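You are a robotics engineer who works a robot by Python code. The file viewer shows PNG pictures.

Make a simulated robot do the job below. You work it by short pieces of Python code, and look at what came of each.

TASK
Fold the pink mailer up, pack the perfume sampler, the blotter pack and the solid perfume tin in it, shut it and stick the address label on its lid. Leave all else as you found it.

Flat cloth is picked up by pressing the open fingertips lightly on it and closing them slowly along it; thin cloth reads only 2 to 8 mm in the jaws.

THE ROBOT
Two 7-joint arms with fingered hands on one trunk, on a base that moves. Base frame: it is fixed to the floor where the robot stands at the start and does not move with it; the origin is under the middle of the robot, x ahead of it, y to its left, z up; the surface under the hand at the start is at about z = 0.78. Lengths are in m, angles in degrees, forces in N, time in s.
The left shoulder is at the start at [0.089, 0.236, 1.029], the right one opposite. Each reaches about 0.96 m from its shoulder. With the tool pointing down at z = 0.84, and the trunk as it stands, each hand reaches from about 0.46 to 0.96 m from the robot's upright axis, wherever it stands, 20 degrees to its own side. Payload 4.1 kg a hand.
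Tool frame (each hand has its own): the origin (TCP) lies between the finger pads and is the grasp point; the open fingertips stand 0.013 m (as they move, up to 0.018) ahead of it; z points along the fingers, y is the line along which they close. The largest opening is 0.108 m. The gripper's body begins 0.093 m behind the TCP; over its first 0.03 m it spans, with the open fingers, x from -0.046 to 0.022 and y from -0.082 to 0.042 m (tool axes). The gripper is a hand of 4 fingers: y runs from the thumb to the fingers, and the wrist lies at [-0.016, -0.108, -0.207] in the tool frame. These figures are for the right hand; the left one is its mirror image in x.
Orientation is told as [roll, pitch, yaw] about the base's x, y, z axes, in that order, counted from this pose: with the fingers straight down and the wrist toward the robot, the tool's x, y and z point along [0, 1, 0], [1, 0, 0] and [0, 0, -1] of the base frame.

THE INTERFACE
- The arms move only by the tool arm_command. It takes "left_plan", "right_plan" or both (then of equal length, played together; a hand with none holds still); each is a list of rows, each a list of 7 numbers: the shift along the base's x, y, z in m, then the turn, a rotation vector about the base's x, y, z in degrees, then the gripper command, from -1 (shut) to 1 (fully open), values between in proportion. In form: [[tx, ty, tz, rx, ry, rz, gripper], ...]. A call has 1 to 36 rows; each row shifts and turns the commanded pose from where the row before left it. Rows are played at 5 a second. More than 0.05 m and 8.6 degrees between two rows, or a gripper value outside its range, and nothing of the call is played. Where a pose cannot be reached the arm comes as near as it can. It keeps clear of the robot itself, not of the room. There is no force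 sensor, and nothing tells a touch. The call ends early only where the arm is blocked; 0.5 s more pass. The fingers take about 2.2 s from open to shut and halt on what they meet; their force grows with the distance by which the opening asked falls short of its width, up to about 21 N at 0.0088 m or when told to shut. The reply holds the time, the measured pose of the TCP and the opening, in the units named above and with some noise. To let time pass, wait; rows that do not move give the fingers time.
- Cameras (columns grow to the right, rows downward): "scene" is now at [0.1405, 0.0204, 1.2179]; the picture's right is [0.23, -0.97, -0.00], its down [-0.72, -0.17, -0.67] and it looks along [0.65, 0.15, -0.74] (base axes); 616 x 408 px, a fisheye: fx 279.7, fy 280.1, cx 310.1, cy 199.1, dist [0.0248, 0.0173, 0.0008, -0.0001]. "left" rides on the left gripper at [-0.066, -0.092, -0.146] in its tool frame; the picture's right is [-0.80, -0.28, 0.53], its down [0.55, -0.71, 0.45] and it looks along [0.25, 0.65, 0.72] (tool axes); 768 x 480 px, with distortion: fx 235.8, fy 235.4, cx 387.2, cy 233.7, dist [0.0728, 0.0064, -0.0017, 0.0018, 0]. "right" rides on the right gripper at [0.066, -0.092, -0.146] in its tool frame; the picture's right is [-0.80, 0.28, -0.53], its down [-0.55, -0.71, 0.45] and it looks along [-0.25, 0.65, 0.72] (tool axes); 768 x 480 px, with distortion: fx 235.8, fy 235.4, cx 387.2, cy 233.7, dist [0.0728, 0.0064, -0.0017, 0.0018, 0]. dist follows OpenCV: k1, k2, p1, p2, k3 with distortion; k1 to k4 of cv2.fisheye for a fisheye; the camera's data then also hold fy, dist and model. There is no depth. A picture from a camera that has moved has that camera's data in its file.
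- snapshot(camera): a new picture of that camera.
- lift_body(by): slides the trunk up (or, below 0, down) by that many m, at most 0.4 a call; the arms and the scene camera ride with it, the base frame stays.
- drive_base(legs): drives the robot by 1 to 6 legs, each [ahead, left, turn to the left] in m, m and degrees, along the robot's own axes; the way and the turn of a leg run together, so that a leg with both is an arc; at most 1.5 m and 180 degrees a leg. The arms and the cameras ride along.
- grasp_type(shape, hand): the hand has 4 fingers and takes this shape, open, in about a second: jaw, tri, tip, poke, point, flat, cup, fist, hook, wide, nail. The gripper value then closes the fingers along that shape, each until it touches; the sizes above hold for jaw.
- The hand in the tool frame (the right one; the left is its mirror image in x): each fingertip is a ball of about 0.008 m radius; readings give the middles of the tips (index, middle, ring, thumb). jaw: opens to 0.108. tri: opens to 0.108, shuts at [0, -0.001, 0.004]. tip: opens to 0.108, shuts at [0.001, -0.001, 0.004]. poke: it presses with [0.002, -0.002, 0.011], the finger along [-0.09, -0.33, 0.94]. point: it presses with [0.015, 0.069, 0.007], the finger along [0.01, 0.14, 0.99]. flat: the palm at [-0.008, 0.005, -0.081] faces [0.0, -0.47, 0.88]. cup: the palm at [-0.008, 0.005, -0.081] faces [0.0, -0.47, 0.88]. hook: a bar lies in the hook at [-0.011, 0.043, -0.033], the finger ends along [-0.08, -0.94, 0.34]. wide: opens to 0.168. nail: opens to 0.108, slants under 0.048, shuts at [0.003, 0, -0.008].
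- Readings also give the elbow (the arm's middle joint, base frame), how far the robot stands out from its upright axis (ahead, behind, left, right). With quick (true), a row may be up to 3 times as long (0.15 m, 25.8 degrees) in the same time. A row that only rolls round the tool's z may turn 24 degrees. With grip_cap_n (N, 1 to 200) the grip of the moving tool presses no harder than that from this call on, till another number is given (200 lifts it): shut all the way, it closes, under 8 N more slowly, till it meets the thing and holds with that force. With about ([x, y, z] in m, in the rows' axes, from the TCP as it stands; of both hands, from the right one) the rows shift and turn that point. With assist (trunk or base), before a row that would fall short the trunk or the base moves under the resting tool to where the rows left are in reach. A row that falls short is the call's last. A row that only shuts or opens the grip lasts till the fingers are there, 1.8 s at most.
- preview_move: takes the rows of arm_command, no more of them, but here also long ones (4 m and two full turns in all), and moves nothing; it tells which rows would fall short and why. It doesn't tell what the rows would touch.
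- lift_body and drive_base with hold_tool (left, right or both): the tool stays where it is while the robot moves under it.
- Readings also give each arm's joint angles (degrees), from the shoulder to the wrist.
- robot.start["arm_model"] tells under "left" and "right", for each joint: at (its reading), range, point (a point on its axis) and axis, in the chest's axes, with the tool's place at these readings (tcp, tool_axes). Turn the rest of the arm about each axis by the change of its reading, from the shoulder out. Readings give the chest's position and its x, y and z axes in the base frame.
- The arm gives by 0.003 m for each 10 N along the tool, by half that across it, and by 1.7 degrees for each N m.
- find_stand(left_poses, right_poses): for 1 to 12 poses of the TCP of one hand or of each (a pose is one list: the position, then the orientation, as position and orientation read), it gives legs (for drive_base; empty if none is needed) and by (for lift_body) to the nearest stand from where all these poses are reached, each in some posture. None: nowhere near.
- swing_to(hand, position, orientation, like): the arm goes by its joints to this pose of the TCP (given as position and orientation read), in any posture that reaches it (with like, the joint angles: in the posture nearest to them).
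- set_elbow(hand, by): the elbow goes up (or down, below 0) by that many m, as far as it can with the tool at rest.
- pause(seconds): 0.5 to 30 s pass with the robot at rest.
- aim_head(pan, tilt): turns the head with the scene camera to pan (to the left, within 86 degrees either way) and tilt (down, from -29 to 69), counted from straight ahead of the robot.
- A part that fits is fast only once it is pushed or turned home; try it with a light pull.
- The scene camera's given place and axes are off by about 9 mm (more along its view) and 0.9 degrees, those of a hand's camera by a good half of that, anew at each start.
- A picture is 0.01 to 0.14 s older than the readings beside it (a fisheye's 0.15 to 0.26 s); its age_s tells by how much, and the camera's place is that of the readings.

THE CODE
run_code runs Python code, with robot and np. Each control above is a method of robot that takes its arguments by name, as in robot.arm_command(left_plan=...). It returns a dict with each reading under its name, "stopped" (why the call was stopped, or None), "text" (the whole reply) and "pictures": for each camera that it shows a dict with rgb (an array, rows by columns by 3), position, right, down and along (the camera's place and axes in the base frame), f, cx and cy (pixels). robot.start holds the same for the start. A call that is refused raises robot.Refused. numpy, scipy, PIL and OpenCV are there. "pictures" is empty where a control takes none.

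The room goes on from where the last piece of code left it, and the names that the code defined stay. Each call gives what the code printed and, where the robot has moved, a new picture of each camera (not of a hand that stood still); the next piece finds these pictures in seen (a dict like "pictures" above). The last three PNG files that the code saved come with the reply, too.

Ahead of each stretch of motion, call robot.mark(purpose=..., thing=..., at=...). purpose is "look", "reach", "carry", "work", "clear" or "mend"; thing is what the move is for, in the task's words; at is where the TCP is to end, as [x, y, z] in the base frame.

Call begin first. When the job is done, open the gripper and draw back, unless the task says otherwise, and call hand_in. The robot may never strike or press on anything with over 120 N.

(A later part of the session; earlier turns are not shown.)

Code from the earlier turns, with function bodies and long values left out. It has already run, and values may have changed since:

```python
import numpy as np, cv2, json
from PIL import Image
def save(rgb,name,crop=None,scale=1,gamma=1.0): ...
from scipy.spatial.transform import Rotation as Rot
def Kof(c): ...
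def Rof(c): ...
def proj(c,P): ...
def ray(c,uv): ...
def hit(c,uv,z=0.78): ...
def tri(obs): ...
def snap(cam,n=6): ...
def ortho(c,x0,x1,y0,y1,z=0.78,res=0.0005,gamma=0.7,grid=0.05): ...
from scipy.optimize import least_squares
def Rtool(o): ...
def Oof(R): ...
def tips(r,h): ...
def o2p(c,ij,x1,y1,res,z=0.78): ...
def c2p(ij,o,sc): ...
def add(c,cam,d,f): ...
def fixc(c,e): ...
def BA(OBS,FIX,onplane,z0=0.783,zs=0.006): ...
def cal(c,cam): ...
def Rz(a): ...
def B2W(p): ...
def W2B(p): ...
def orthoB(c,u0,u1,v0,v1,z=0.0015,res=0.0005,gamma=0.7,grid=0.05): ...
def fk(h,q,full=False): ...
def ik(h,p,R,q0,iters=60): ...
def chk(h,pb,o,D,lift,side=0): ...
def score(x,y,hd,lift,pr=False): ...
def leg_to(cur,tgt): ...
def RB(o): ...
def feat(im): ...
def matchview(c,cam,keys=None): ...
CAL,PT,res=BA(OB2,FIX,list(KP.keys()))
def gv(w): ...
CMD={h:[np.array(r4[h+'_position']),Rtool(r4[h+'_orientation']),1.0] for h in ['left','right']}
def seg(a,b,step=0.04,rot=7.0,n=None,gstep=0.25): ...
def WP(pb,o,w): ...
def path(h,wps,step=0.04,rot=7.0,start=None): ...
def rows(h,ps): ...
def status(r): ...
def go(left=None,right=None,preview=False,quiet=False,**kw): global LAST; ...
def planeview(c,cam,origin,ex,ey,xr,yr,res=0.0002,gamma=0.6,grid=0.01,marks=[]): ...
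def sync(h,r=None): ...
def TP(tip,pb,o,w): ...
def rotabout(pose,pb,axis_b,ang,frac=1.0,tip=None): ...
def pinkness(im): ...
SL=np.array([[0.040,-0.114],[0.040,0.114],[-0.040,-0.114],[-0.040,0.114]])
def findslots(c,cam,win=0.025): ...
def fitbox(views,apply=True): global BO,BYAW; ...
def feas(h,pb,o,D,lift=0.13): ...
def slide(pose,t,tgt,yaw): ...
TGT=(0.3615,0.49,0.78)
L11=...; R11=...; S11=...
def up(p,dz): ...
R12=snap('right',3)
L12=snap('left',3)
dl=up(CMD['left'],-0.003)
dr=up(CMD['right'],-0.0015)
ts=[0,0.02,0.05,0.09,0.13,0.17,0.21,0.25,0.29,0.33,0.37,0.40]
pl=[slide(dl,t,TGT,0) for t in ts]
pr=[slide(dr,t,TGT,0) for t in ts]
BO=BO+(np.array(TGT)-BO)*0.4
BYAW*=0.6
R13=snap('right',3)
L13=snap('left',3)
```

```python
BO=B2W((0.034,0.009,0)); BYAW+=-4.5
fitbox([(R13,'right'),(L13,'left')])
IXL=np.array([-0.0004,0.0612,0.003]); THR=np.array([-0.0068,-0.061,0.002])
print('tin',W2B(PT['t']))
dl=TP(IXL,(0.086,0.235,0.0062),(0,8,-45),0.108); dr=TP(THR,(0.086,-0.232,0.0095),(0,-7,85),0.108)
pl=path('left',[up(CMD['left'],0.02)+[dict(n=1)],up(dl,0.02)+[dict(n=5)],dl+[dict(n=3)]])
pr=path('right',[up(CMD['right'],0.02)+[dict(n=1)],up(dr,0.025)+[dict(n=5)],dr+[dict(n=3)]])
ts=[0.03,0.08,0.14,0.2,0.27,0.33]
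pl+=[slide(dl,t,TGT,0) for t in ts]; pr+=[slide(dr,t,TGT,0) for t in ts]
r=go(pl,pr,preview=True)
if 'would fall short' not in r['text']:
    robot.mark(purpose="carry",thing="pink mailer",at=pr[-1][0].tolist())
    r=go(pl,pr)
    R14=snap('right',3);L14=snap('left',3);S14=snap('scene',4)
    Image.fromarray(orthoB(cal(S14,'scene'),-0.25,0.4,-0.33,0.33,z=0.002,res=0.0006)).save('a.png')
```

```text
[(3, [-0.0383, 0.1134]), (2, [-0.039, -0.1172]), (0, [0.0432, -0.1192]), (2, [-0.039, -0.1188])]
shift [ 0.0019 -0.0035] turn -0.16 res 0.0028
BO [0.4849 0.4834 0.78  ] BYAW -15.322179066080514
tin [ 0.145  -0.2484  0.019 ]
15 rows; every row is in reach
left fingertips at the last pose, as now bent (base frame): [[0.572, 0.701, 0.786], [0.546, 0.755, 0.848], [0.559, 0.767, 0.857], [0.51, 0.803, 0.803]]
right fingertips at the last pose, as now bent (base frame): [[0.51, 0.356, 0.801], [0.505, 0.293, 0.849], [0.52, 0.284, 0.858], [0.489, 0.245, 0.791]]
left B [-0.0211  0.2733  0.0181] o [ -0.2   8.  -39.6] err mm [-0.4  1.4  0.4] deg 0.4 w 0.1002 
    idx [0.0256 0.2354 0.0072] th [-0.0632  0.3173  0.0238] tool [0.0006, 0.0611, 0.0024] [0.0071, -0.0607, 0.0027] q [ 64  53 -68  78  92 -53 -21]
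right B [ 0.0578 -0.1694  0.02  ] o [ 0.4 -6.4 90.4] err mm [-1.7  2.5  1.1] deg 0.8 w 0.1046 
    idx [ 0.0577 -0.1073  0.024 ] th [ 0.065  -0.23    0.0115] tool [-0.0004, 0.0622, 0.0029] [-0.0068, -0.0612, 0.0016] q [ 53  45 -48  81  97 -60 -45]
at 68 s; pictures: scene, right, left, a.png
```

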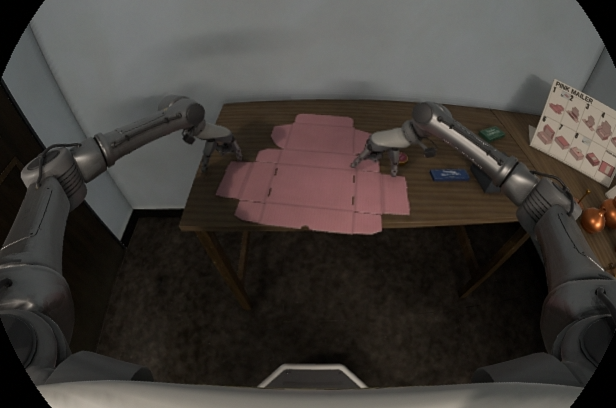

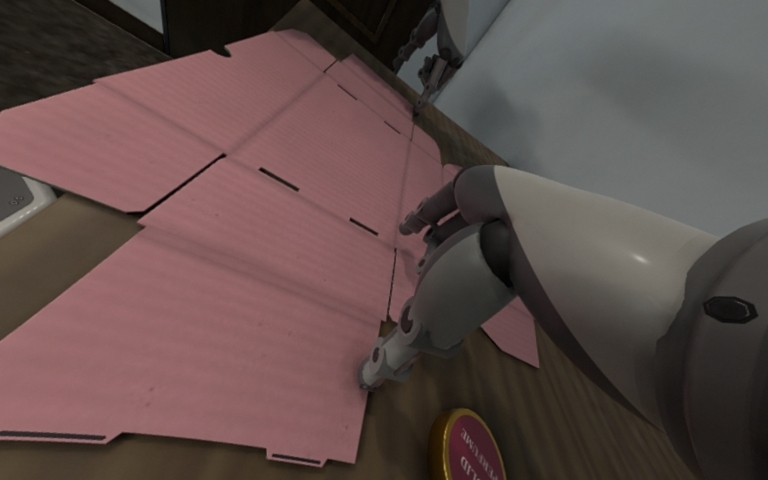

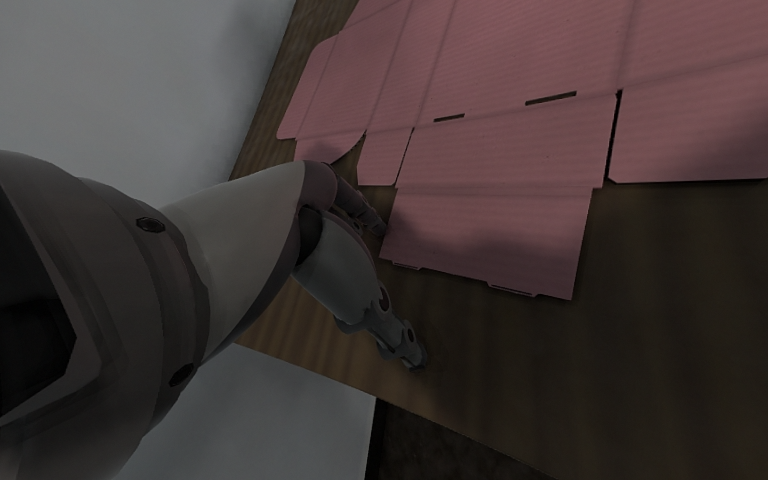

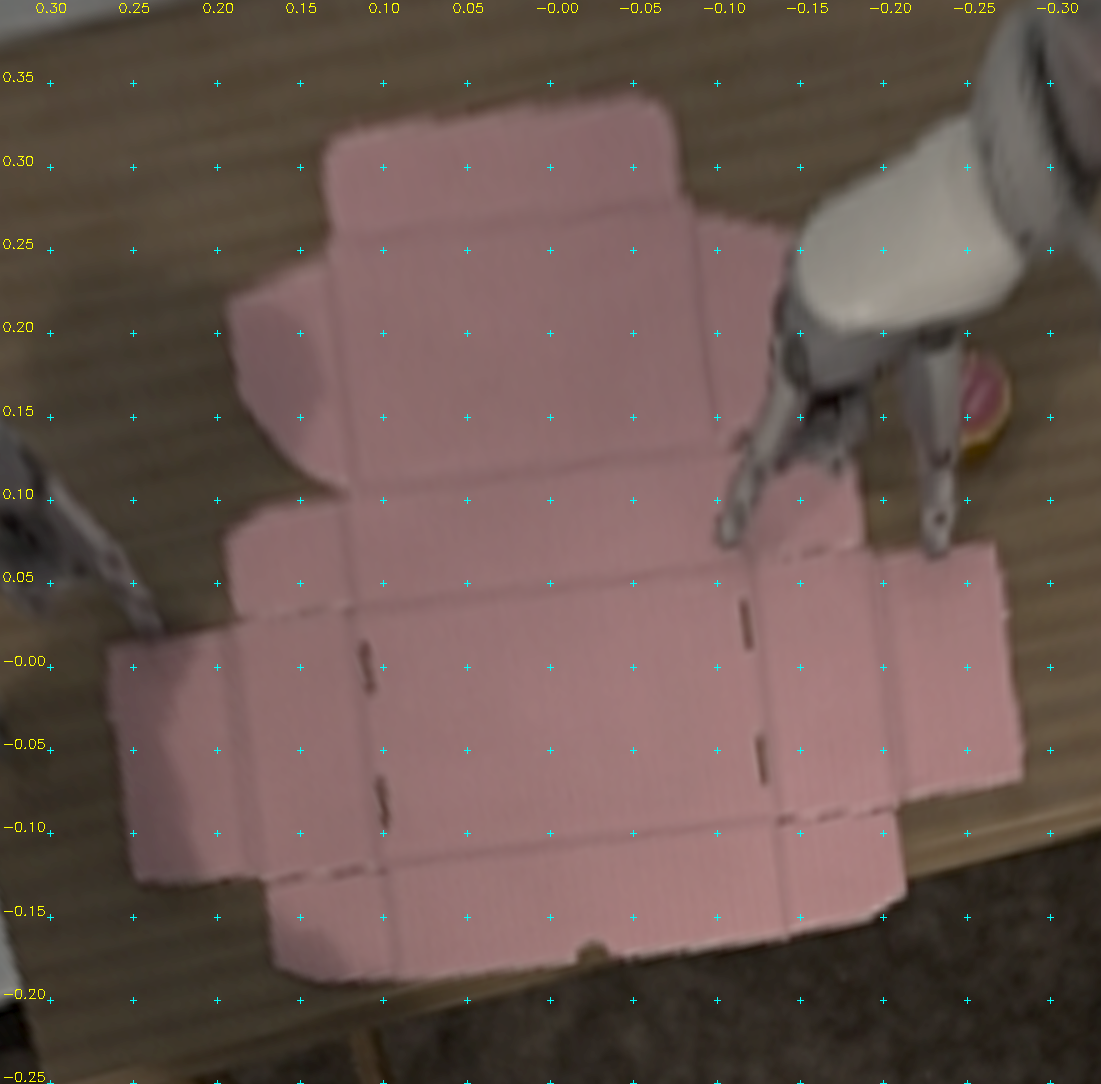

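```python
BO=B2W((-0.027,-0.007,0)); BYAW+=6.2
fitbox([(R14,'right'),(L14,'left')])
status(r)
pL=W2B(CMD['left'][0]+CMD['left'][1]@IXL); print(pL)
dl=CMD['left']; dr=TP(THR,(0.080,-0.232,0.007),(0,-7,85),0.108)
pr=path('right',[TP(THR,(0.085,-0.232,0.013),(0,-7,85),0.108)+[dict(n=2)],dr+[dict(n=2)]])
pl=[dl]*4
ts=[0.04,0.1,0.17,0.25,0.33,0.41,0.49,0.55]
pl+=[slide(dl,t,TGT,0) for t in ts]; pr+=[slide(dr,t,TGT,0) for t in ts]
robot.mark(purpose="carry",thing="pink mailer",at=pr[-1][0].tolist())
r=go(pl,pr)
BO=BO+(np.array(TGT)-BO)*0.55; BYAW*=0.45
R15=snap('right',3);L15=snap('left',3);S15=snap('scene',4)
Image.fromarray(orthoB(cal(S15,'scene'),-0.25,0.4,-0.33,0.33,z=0.002,res=0.0006)).save('a.png')
fitbox([(R15,'right'),(L15,'left')]); status(r)
```

```text
[(0, [0.0397, -0.1164]), (2, [-0.041, -0.1159]), (1, [0.0363, 0.1132]), (3, [-0.0445, 0.1124])]
shift [-0.0024 -0.0017] turn 0.78 res 0.0012
BO [0.4543 0.4825 0.78  ] BYAW -8.340669827117924
left B [0.0423 0.2791 0.0181] o [ -0.2   8.  -46.6] err mm [-0.2  1.4  0.4] deg 0.4 w 0.1002 
    idx [0.0841 0.2359 0.0072] th [0.0059 0.3279 0.0238] tool [0.0006, 0.0611, 0.0024] [0.0071, -0.0607, 0.0027] q [ 64  53 -68  78  92 -53 -21]
right B [ 0.0668 -0.1698  0.02  ] o [ 0.4 -6.4 83.4] err mm [-1.3  2.7  1.1] deg 0.8 w 0.1046 
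    idx [ 0.0743 -0.1082  0.024 ] th [ 0.0666 -0.2309  0.0115] tool [-0.0004, 0.0622, 0.0029] [-0.0068, -0.0612, 0.0016] q [ 53  45 -48  81  97 -60 -45]
[0.0833 0.2335 0.0062]
left B [-0.03    0.2769  0.0192] o [  0.2   8.  -42.2] err mm [0.9 0.  1.5] deg 0.2 w 0.0992 
    idx [0.0066 0.243  0.0068] th [-0.0701  0.3228  0.025 ] tool [-0.0006, 0.0512, 0.0053] [0.0071, -0.0607, 0.0027] q [ 59  64 -71  99  82 -47  -2]
right B [ 0.04   -0.1642  0.0174] o [ 0.4 -6.6 90.2] err mm [-0.8  3.7  1. ] deg 0.9 w 0.1046 
    idx [ 0.0401 -0.1021  0.0217] th [ 0.047  -0.2248  0.0087] tool [-0.0004, 0.0622, 0.0029] [-0.0068, -0.0612, 0.0016] q [ 52  46 -47  84  99 -63 -50]
[(0, [0.0429, -0.1149]), (2, [-0.0384, -0.115]), (1, [0.0394, 0.1131]), (3, [-0.0418, 0.1126])]
shift [ 0.0005 -0.0011] turn 0.80 res 0.0007
BO [0.4037 0.4856 0.78  ] BYAW -2.9504406136919217
left B [0.0468 0.2781 0.0192] o [  0.2   8.  -47.5] err mm [ 0.9 -0.1  1.5] deg 0.2 w 0.0992 
    idx [0.0801 0.2409 0.0068] th [0.0112 0.3275 0.025 ] tool [-0.0006, 0.0512, 0.0053] [0.0071, -0.0607, 0.0027] q [ 59  64 -71  99  82 -47  -2]
right B [ 0.0751 -0.1676  0.0174] o [ 0.4 -6.6 84.9] err mm [-0.5  3.7  1. ] deg 0.9 w 0.1046 
    idx [ 0.081  -0.1058  0.0217] th [ 0.0764 -0.2286  0.0087] tool [-0.0004, 0.0622, 0.0029] [-0.0068, -0.0612, 0.0016] q [ 52  46 -47  84  99 -63 -50]
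at 72 s; pictures: scene, right, left, a.png
```

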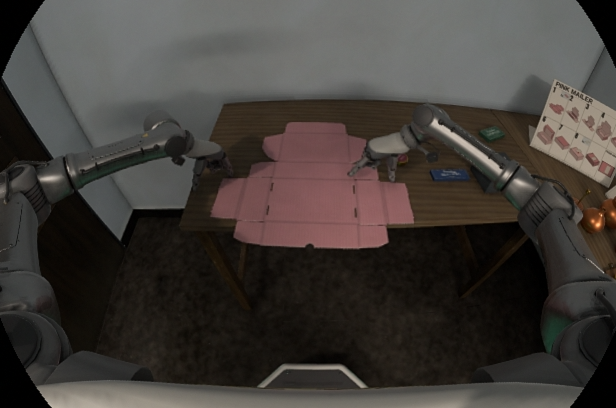

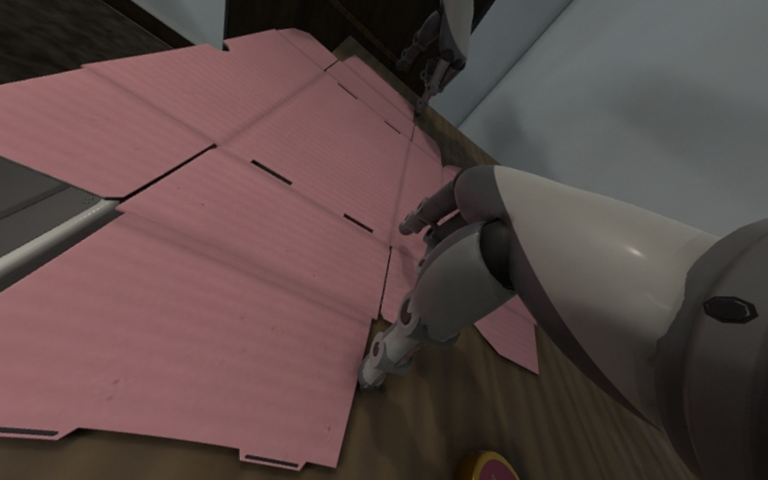

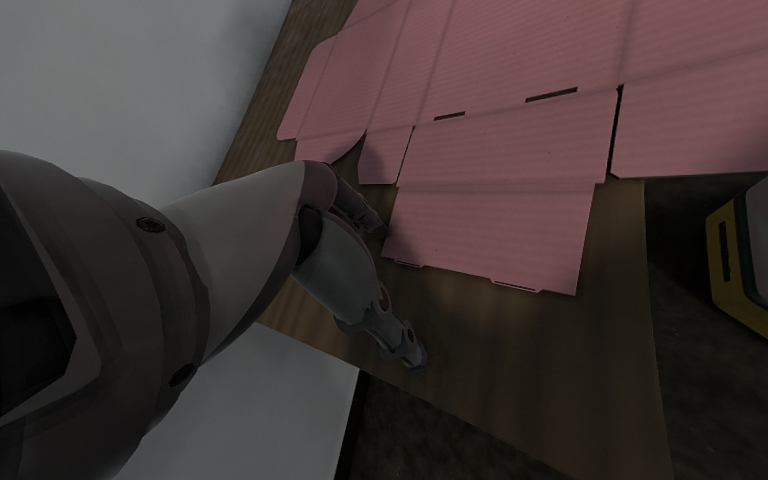

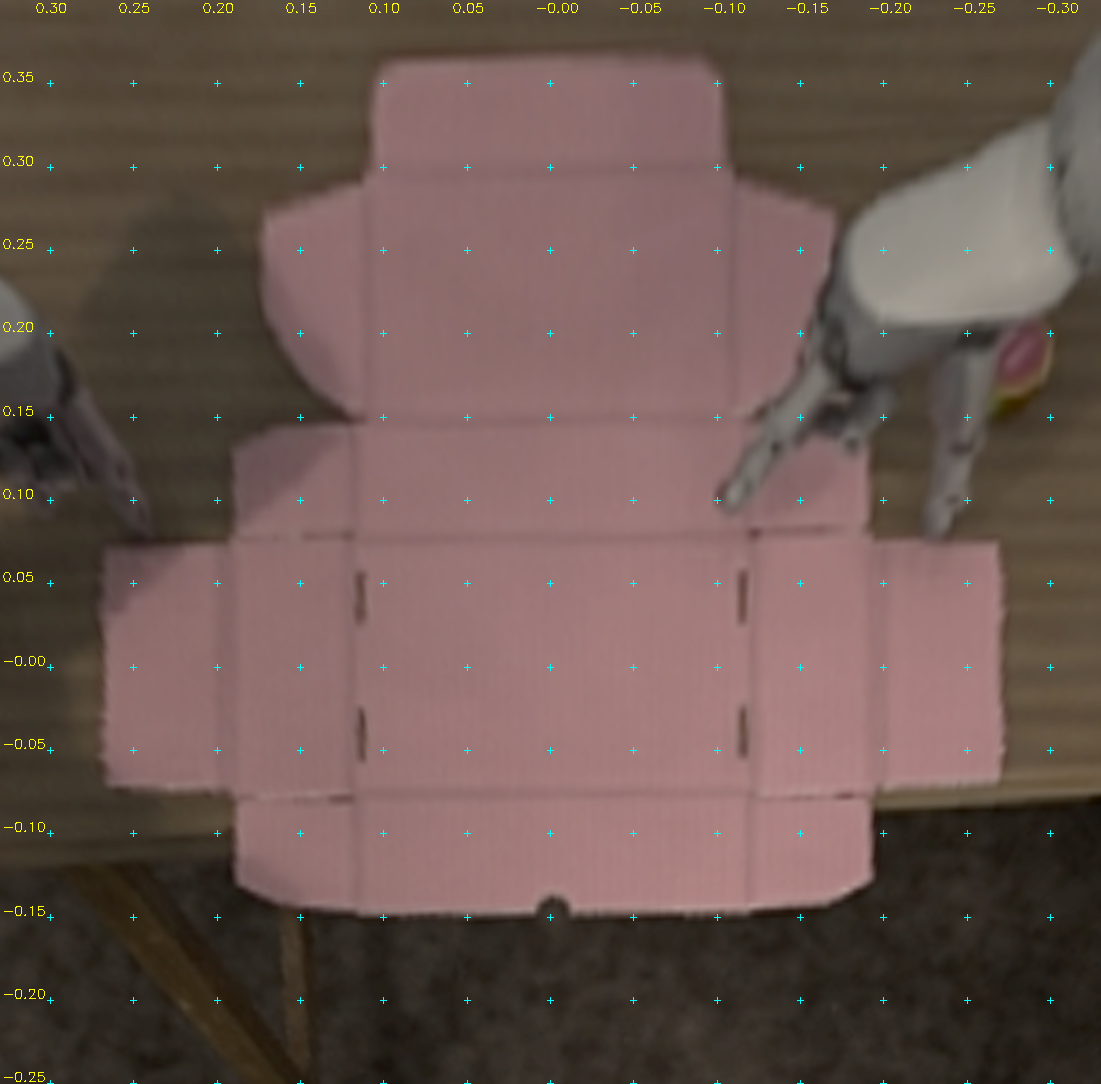

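```python
dl=CMD['left']; dr=CMD['right']; TGT=(0.3615,0.487,0.78)
ts=[0.08,0.25,0.45,0.65,0.85,1.0]
pl=[slide(dl,t,TGT,0) for t in ts]; pr=[slide(dr,t,TGT,0) for t in ts]
robot.mark(purpose="carry",thing="pink mailer",at=pr[-1][0].tolist())
r=go(pl,pr,quiet=True)
BO=np.array(TGT); BYAW=0.0
THL=np.array([0.002,-0.031,-0.009])
def sh(p,d): return [p[0]+Rz(BYAW)@np.array(d,float),p[1],p[2]]
pl=path('left',[sh(CMD['left'],(0.004,0,0.03))+[dict(n=1)],TP(THL,(-0.15,0.17,0.06),(0,-22,-45),0.05),TP(THL,(-0.18,0.11,0.0),(0,-35,-45),0.046)])
pr=path('right',[sh(CMD['right'],(0.004,0,0.025))+[dict(n=1)],WP((0.015,-0.06,0.035),(0,0,85),0.108)+[dict(n=5)],WP((0.015,-0.055,0.0105),(0,0.3,85),0.108)+[dict(n=4)]])
r=go(pl,pr,preview=True)
if 'would fall short' not in r['text']:
    robot.mark(purpose="reach",thing="front wall of the pink mailer",at=pl[-1][0].tolist())
    r=go(pl,pr)
    R16=snap('right',3);L16=snap('left',3);S16=snap('scene',4)
    fitbox([(R16,'right'),(L16,'left')]); status(r)
```

```text
10 rows; every row is in reach
left fingertips at the last pose, as now bent (base frame): [[0.234, 0.54, 0.818], [0.185, 0.605, 0.83], [0.192, 0.622, 0.834], [0.171, 0.614, 0.754]]
right fingertips at the last pose, as now bent (base frame): [[0.382, 0.496, 0.788], [0.387, 0.431, 0.841], [0.403, 0.426, 0.851], [0.38, 0.373, 0.79]]
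left B [-0.1617  0.0878  0.0089] o [  0.  -34.5 -44.9] err mm [-1.9  0.8 -1.5] deg 0.5 w 0.0486 
    idx [-0.147   0.0736  0.0322] th [-0.1827  0.1117 -0.0032] tool [0.0003, 0.03, -0.0076] [0.0021, -0.033, -0.008] q [ -1  51 -55 134 -25 -27  54]
right B [ 0.0146 -0.0515  0.0125] o [ 0.   0.6 85.8] err mm [-0.4  3.5  2. ] deg 0.9 w 0.1081 
    idx [0.018  0.0107 0.0082] th [ 0.0172 -0.1133  0.0106] tool [0.0012, 0.0623, 0.0036] [-0.0071, -0.0614, 0.0025] q [ 53  42 -58 105  80 -60 -23]
[(1, [0.0408, 0.1104]), (3, [-0.0389, 0.1114]), (2, [-0.0412, -0.1178])]
shift [-0.0001 -0.0034] turn -0.51 res 0.0007
BO [0.3614 0.4836 0.78  ] BYAW -0.5103839083279671
left B [-0.1624  0.0898  0.0089] o [  0.  -34.5 -44.4] err mm [-1.9  0.8 -1.5] deg 0.5 w 0.0486 
    idx [-0.1476  0.0757  0.0322] th [-0.1836  0.1135 -0.0032] tool [0.0003, 0.03, -0.0076] [0.0021, -0.033, -0.008] q [ -1  51 -55 134 -25 -27  54]
right B [ 0.0151 -0.0479  0.0125] o [ 0.   0.6 86.3] err mm [-0.4  3.5  2. ] deg 0.9 w 0.1081 
    idx [0.0179 0.0143 0.0082] th [ 0.0182 -0.1097  0.0106] tool [0.0012, 0.0623, 0.0036] [-0.0071, -0.0614, 0.0025] q [ 53  42 -58 105  80 -60 -23]
at 76 s; pictures: scene, right, left
```

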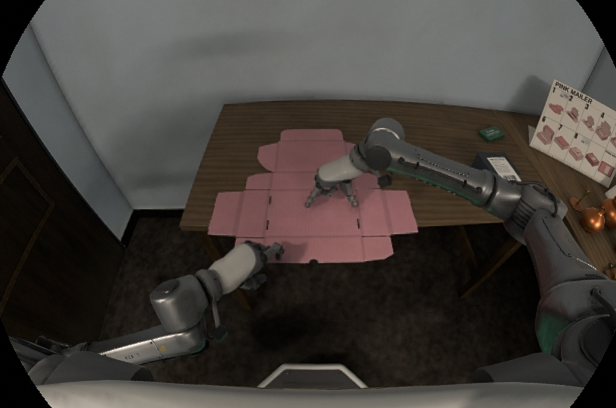

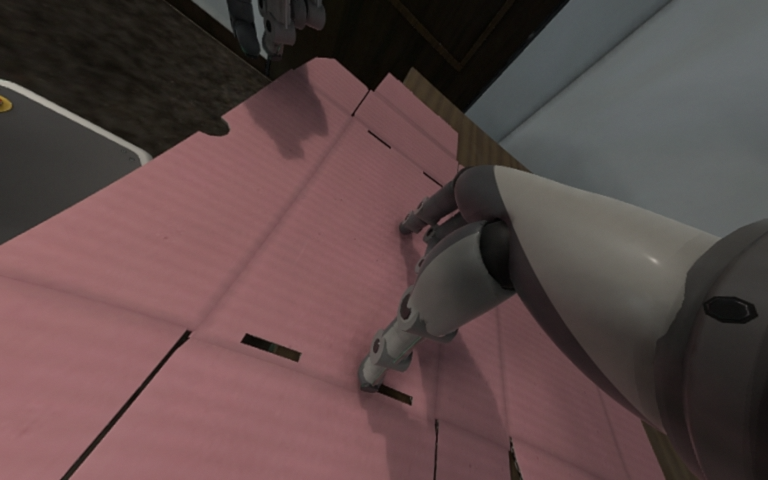

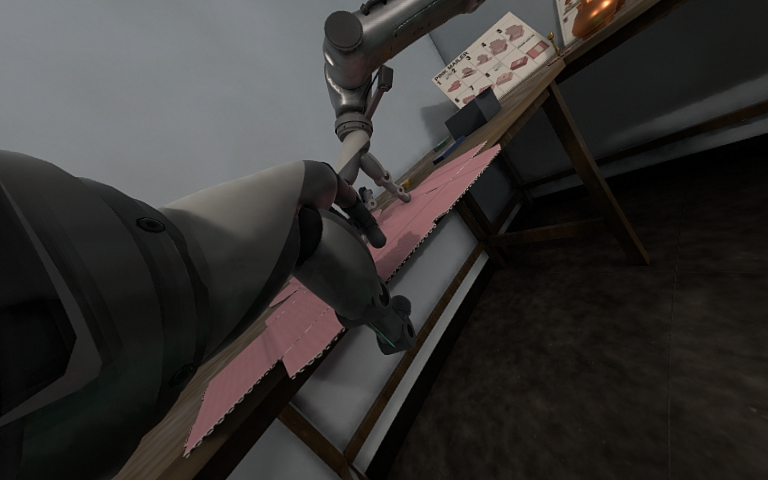

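```python
THL=np.array([0.002,-0.032,-0.0085])
def fw(th,r=0.059,off=0.010,v=0.093):
    t=np.radians(th); return (-0.0765-r*np.cos(t)-off*np.sin(t),v,0.001+r*np.sin(t)-off*np.cos(t))
pl=path('left',[TP(THL,(-0.165,0.10,-0.015),(0,-35,-45),0.046)+[dict(n=1)],TP(THL,(-0.138,0.093,-0.015),(0,-35,-45),0.046)+[dict(n=2)]])
for th in [0,8,18,30,42,54,66,78,90,100,108,110,110,100,88,76,66]:
    pl.append(TP(THL,fw(th),(0,-35+min(th,100)*0.25,-45),0.046))
r=go(pl,preview=True)
if 'would fall short' not in r['text']:
    robot.mark(purpose="work",thing="front wall of the pink mailer",at=pl[-1][0].tolist())
    r=go(pl)
    R17=snap('right',3);L17=snap('left',3);S17=snap('scene',4)
    Image.fromarray(R17['rgb']).save('a.png')
    Image.fromarray(planeview(R17,'right',(0,0,0),(1,0,0),(0,0,1),(-0.18,0.02),(-0.02,0.11),res=0.0002)).save('b.png')
```

```text
20 rows; every row is in reach
left fingertips at the last pose, as now bent (base frame): [[0.292, 0.535, 0.849], [0.267, 0.575, 0.88], [0.274, 0.591, 0.887], [0.252, 0.578, 0.83]]
left B [-0.0876  0.0701  0.0526] o [ -0.2 -18.  -45. ] err mm [ 0.1  1.9 -0.3] deg 0.5 w 0.0451 
    idx [-0.0684  0.05    0.0686] th [-0.1092  0.0928  0.0517] tool [-0.0007, 0.0314, -0.0066] [0.0007, -0.0301, -0.0088] q [ 33  55 -68 138   7 -52  55]
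right B [ 0.0153 -0.0477  0.013 ] o [ 0.2  0.4 86.1] err mm [-0.2  3.7  2.5] deg 0.6 w 0.1035 
    idx [0.0189 0.012  0.0095] th [ 0.0182 -0.1095  0.0109] tool [0.0005, 0.0599, 0.0031] [-0.0071, -0.0614, 0.0025] q [ 53  42 -58 106  80 -60 -22]
at 81 s; pictures: scene, right, left, a.png, b.png
```

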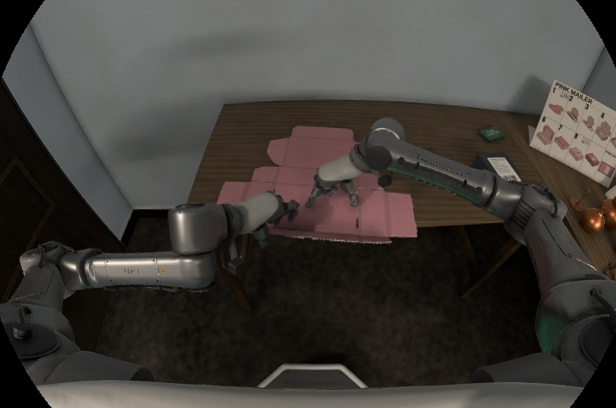

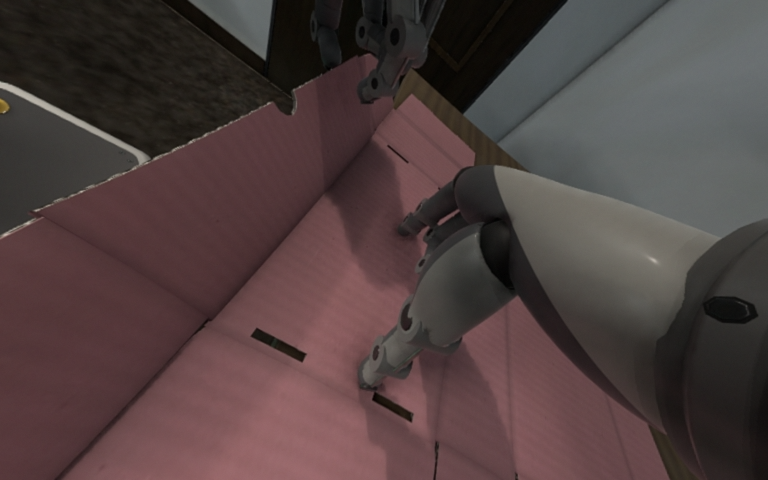

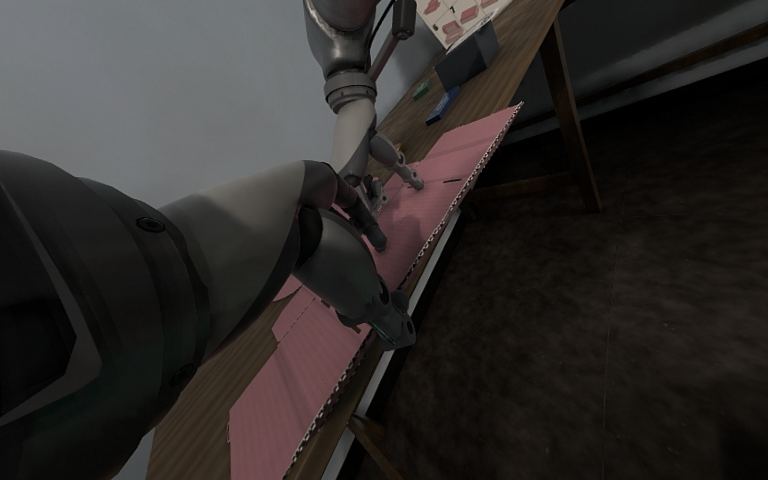

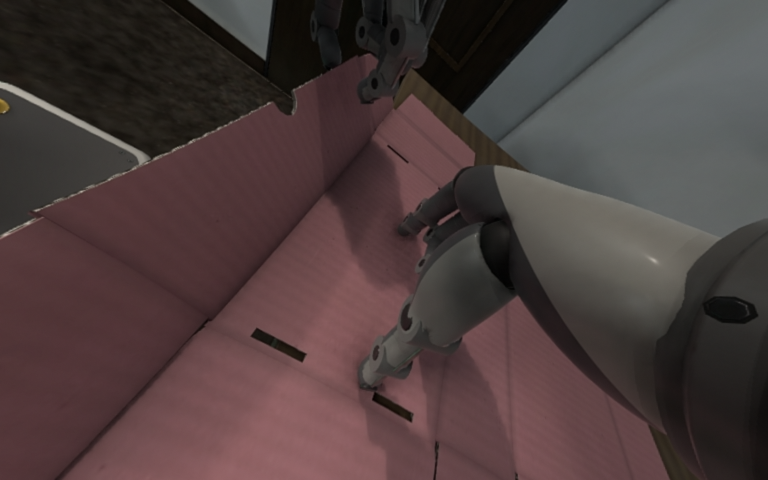

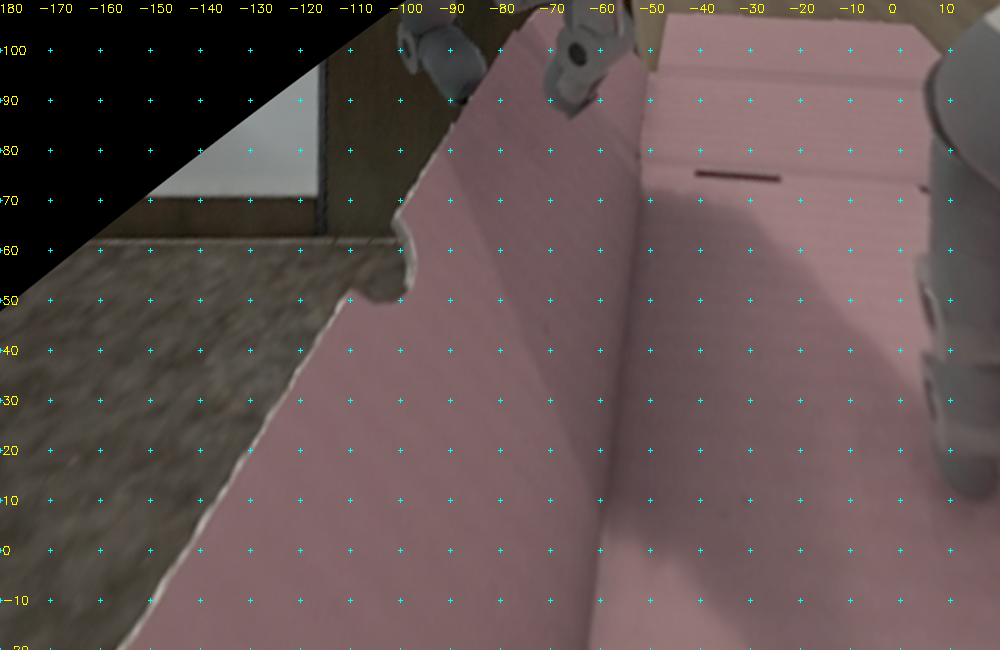

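```python
ZC=0.001
def mir(p): return [(a,-b) for a,b in p]
PAN={ # name: parent, hinge point, hinge axis (positive folds up), outline (left side for sided ones)
'base':(None,None,None,[(-.0765,-.1195),(.0765,-.1195),(.0765,.1195),(-.0765,.1195)]),
'F':('base',(-.0765,0),(0,1,0),[(-.0765,-.118),(-.0765,.118),(-.1475,.118),(-.1475,.01),(-.140,.007),(-.137,0),(-.140,-.007),(-.1475,-.01),(-.1475,-.118)]),
'K':('base',(.0765,0),(0,-1,0),[(.0765,-.118),(.0765,.118),(.1475,.118),(.1475,-.118)]),
'lid':('K',(.1475,0),(0,-1,0),[(.1475,-.110),(.1475,.110),(.2965,.110),(.2965,-.110)]),
'T':('lid',(.2965,0),(0,-1,0),[(.2965,-.105),(.2965,.105),(.345,.105),(.358,.099),(.363,.086),(.363,-.086),(.358,-.099),(.345,-.105)])}
for sd,sg in [('L',1),('R',-1)]:
    f=(lambda p:p) if sg>0 else mir
    PAN['eF'+sd]=('F',(0,.117*sg),(sg,0,0),f([(-.080,.117),(-.080,.186),(-.083,.1895),(-.130,.1895),(-.143,.165),(-.1455,.117)]))
    PAN['eK'+sd]=('K',(0,.117*sg),(sg,0,0),f([(.080,.117),(.080,.186),(.083,.1895),(.130,.1895),(.143,.165),(.1455,.117)]))
    PAN['o'+sd]=('base',(0,.1195*sg),(sg,0,0),f([(-.078,.1195),(-.078,.1915),(.078,.1915),(.078,.1195)]))
    PAN['s'+sd]=('o'+sd,(0,.1915*sg),(sg,0,0),f([(-.074,.1915),(-.074,.1985),(.074,.1985),(.074,.1915)]))
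    PAN['i'+sd]=('s'+sd,(0,.1985*sg),(sg,0,0),f([(-.074,.1985),(-.071,.2675),(-.056,.2675),(-.054,.2705),(-.026,.2705),(-.024,.2675),(.024,.2675),(.026,.2705),(.054,.2705),(.056,.2675),(.071,.2675),(.074,.1985)]))
    PAN['f'+sd]=('lid',(0,.110*sg),(sg,0,0),f([(.150,.110),(.157,.132),(.175,.149),(.213,.1715),(.267,.1715),(.289,.110)]))
ANG={k:0.0 for k in PAN}
def ptf(k,ang):
    par,hp,ax,_=PAN[k]
    if par is None: return np.eye(3),np.zeros(3)
    R,t=ptf(par,ang); Q=Rot.from_rotvec(np.array(ax,float)*ang[k],degrees=True).as_matrix(); c=np.array([*hp,ZC])
    return R@Q,R@(c-Q@c)+t
def pp(k,uv,ang=None,off=0.0):
    R,t=ptf(k,ang or ANG); uv=np.array(uv,float).reshape(-1,2)
    return np.c_[uv,np.full(len(uv),ZC+off)]@R.T+t
def overlay(c,cam,crop=None,sc=2,gamma=0.6,ang=None,pts=[],lines=True):
    cc=cal(c,cam); im=c['rgb']; crop=crop or (0,0,im.shape[1],im.shape[0])
    im=im[crop[1]:crop[3],crop[0]:crop[2]]; im=(255*(im/255.)**gamma).astype(np.uint8)
    im=cv2.resize(im,None,fx=sc,fy=sc,interpolation=cv2.INTER_CUBIC)
    def dr(P,col):
        P=np.vstack([P,P[:1]]); Q=np.vstack([np.linspace(a,b,12) for a,b in zip(P[:-1],P[1:])])
        uv=(proj(cc,B2W(Q))-crop[:2]+.5)*sc-.5
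        for a,b in zip(uv[:-1],uv[1:]):
            if np.abs(a).max()<3000 and np.abs(b).max()<3000: cv2.line(im,tuple((a*8).astype(int)),tuple((b*8).astype(int)),col,1,cv2.LINE_AA,3)
    if lines:
        for k in PAN: dr(pp(k,PAN[k][3],ang),(0,255,0))
        for s_ in SL: dr(pp('base',s_+np.array([[-.0155,-.002],[-.0155,.002],[.0155,.002],[.0155,-.002]])),(255,255,0))
    for p in pts:
        a=(proj(cc,B2W(p))[0]-crop[:2]+.5)*sc-.5; cv2.circle(im,tuple(a.astype(int)),5,(255,0,0),1)
    return im
def fitpts(obs,free,pose=True,apply=True):
    """obs: (picture,cam,panel,(u,v) flat,pixel)"""
    global BO,BYAW
    def f(x):
        ang=dict(ANG); ang.update(dict(zip(free,x[3:]))); r=[]
        for c,cam,k,uv,px in obs:
            p=BO+[x[0]/1000,x[1]/1000,0]+pp(k,uv,ang)@Rz(BYAW+x[2]).T
            r+=list(proj(cal(c,cam),p)[0]-px)
        return np.r_[r,x[:3]*(0.01 if pose else 100),(x[3:]-[ANG[k] for k in free])*0.003]
    o=least_squares(f,np.r_[0,0,0,[ANG[k] for k in free]]); x=o.x
    print('shift mm',x[:2].round(1),'turn %.1f'%x[2],dict(zip(free,x[3:].round(1))),'res',f(x)[:2*len(obs)].round(1))
    if apply: BO=BO+[x[0]/1000,x[1]/1000,0]; BYAW+=x[2]; ANG.update(dict(zip(free,x[3:])))
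fitbox([(R17,'right')])
ANG['F']=55
fitpts([(R17,'right','F',(-.1475,-.01),(273,102)),(R17,'right','F',(-.1475,-.118),(33,211)),(R17,'right','F',(-.1475,.01),(293,89))],['F'],pose=False)
Image.fromarray(overlay(R17,'right')).save('a.png'); Image.fromarray(overlay(S17,'scene',(180,100,460,280),5)).save('b.png')
status(r)
```

```text
[(2, [-0.0368, -0.1114])]
too few
shift mm [-0.  0.] turn -0.0 {'F': np.float64(64.5)} res [ -0.8 -10.4  -5.4  42.1  -3.1 -10.9]
left B [-0.0876  0.0701  0.0526] o [ -0.2 -18.  -45. ] err mm [ 0.1  1.9 -0.3] deg 0.5 w 0.0451 
    idx [-0.0684  0.0499  0.0686] th [-0.1093  0.0927  0.0517] tool [-0.0007, 0.0314, -0.0066] [0.0007, -0.0301, -0.0088] q [ 33  55 -68 138   7 -52  55]
right B [ 0.0153 -0.0478  0.013 ] o [ 0.2  0.4 86.1] err mm [-0.2  3.7  2.5] deg 0.6 w 0.1035 
    idx [0.0188 0.012  0.0095] th [ 0.0183 -0.1095  0.0109] tool [0.0005, 0.0599, 0.0031] [-0.0071, -0.0614, 0.0025] q [ 53  42 -58 106  80 -60 -22]
at 81 s; pictures: a.png, b.png
```

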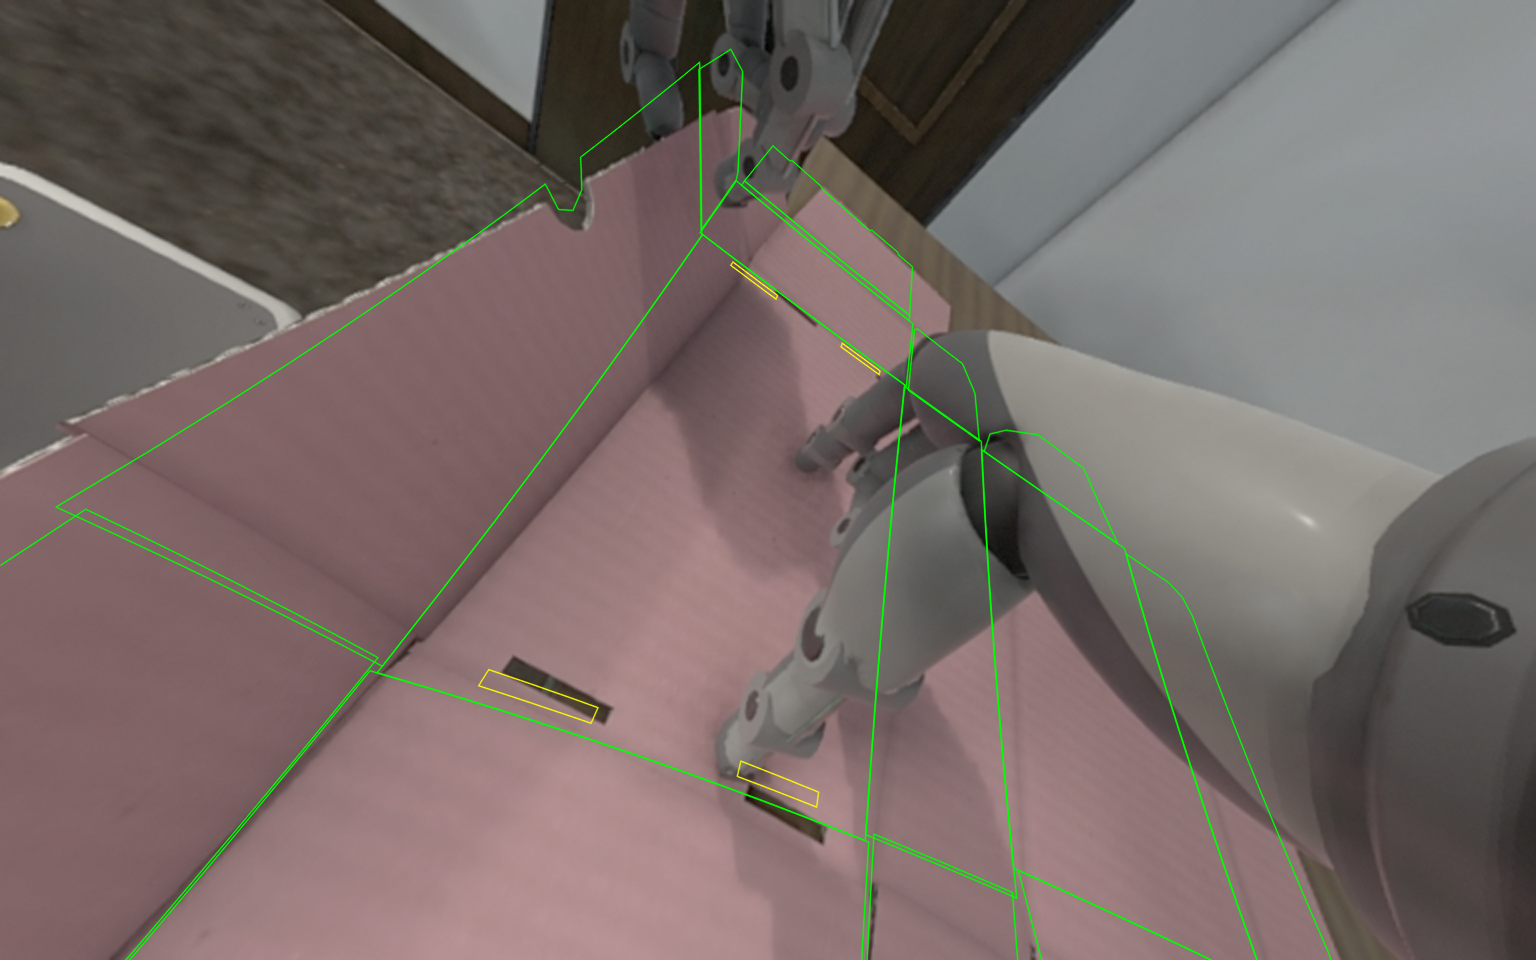

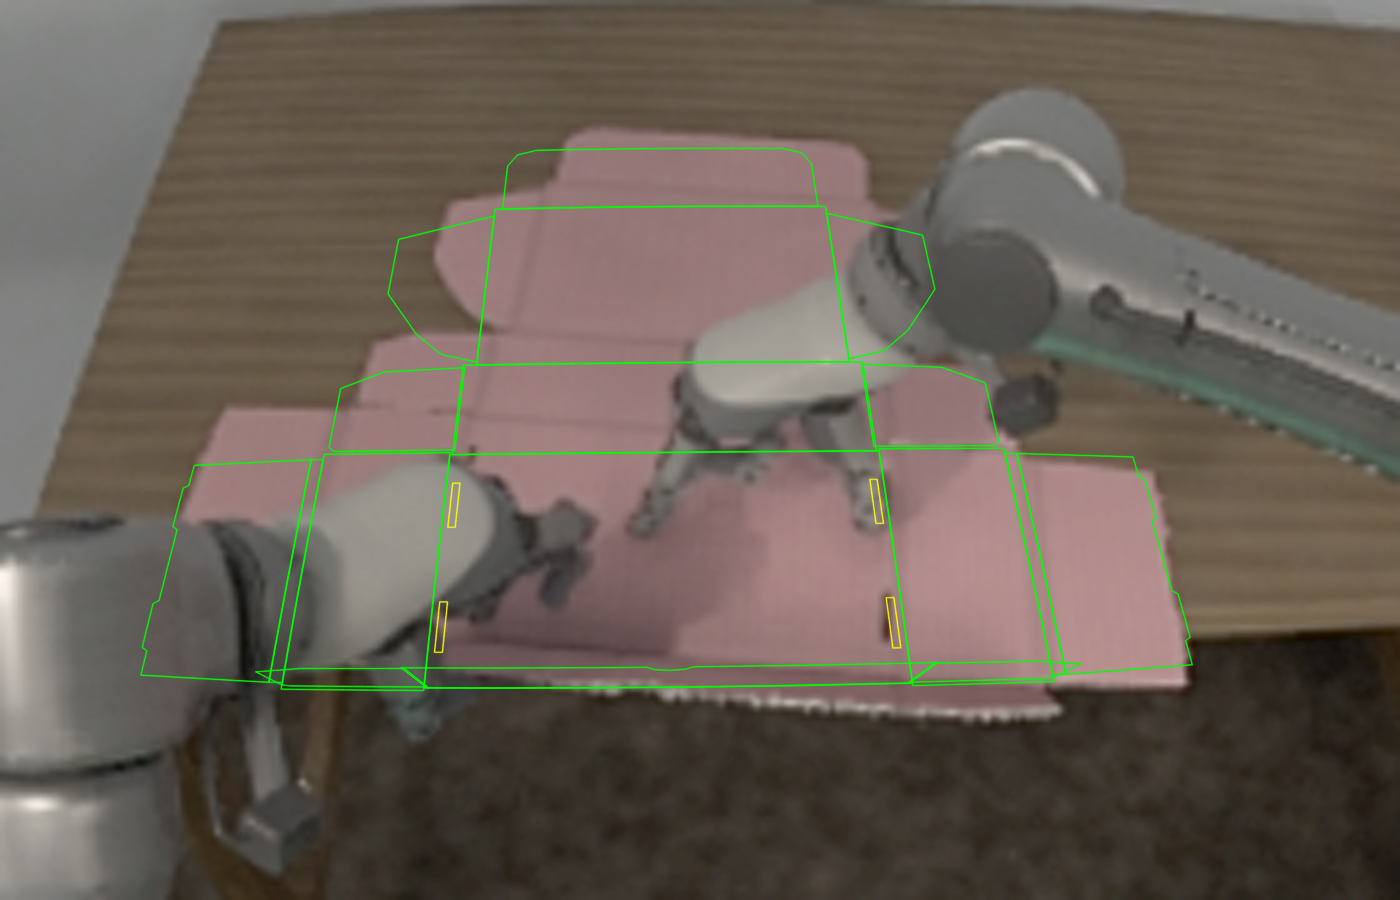

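```python
def px(a,b,sc=2,o=(0,0)): return c2p((a,b),o,sc)
fitpts([(R17,'right','F',(-.1475,-.01),px(547,203)),(R17,'right','F',(-.1475,-.118),px(62,424)),(R17,'right','F',(-.1475,.01),px(587,180)),
 (R17,'right','base',(-.04,-.114),px(557,689)),(R17,'right','base',(.04,-.114),px(786,814)),(R17,'right','base',(-.04,.114),px(797,308)),(R17,'right','iL',(.071,.2675),px(951,306))],['F'])
Image.fromarray(overlay(R17,'right')).save('a.png'); Image.fromarray(overlay(L17,'left')).save('b.png')
print(BO,BYAW); status(r)
```

```text
shift mm [16.5 -2.7] turn -6.5 {'F': np.float64(45.6)} res [ 0.6 -1.  -0.2  0.1 -0.4  0.4  1.4  0.9 -1.5 -1.  -0.4  1.   0.2  0.5]
[0.3779 0.4808 0.78  ] -7.049976683625145
left B [-0.1116  0.0604  0.0526] o [ -0.2 -18.  -38.5] err mm [-0.1  1.9 -0.3] deg 0.5 w 0.0451 
    idx [-0.0903  0.0426  0.0686] th [-0.1357  0.0805  0.0517] tool [-0.0007, 0.0314, -0.0066] [0.0007, -0.0301, -0.0088] q [ 33  55 -68 138   7 -52  55]
right B [ 0.004 -0.045  0.013] o [ 0.2  0.4 92.6] err mm [-0.7  3.6  2.5] deg 0.6 w 0.1035 
    idx [0.0007 0.0148 0.0095] th [ 0.0139 -0.106   0.0109] tool [0.0005, 0.0599, 0.0031] [-0.0071, -0.0614, 0.0025] q [ 53  42 -58 106  80 -60 -22]
at 81 s; pictures: a.png, b.png
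```

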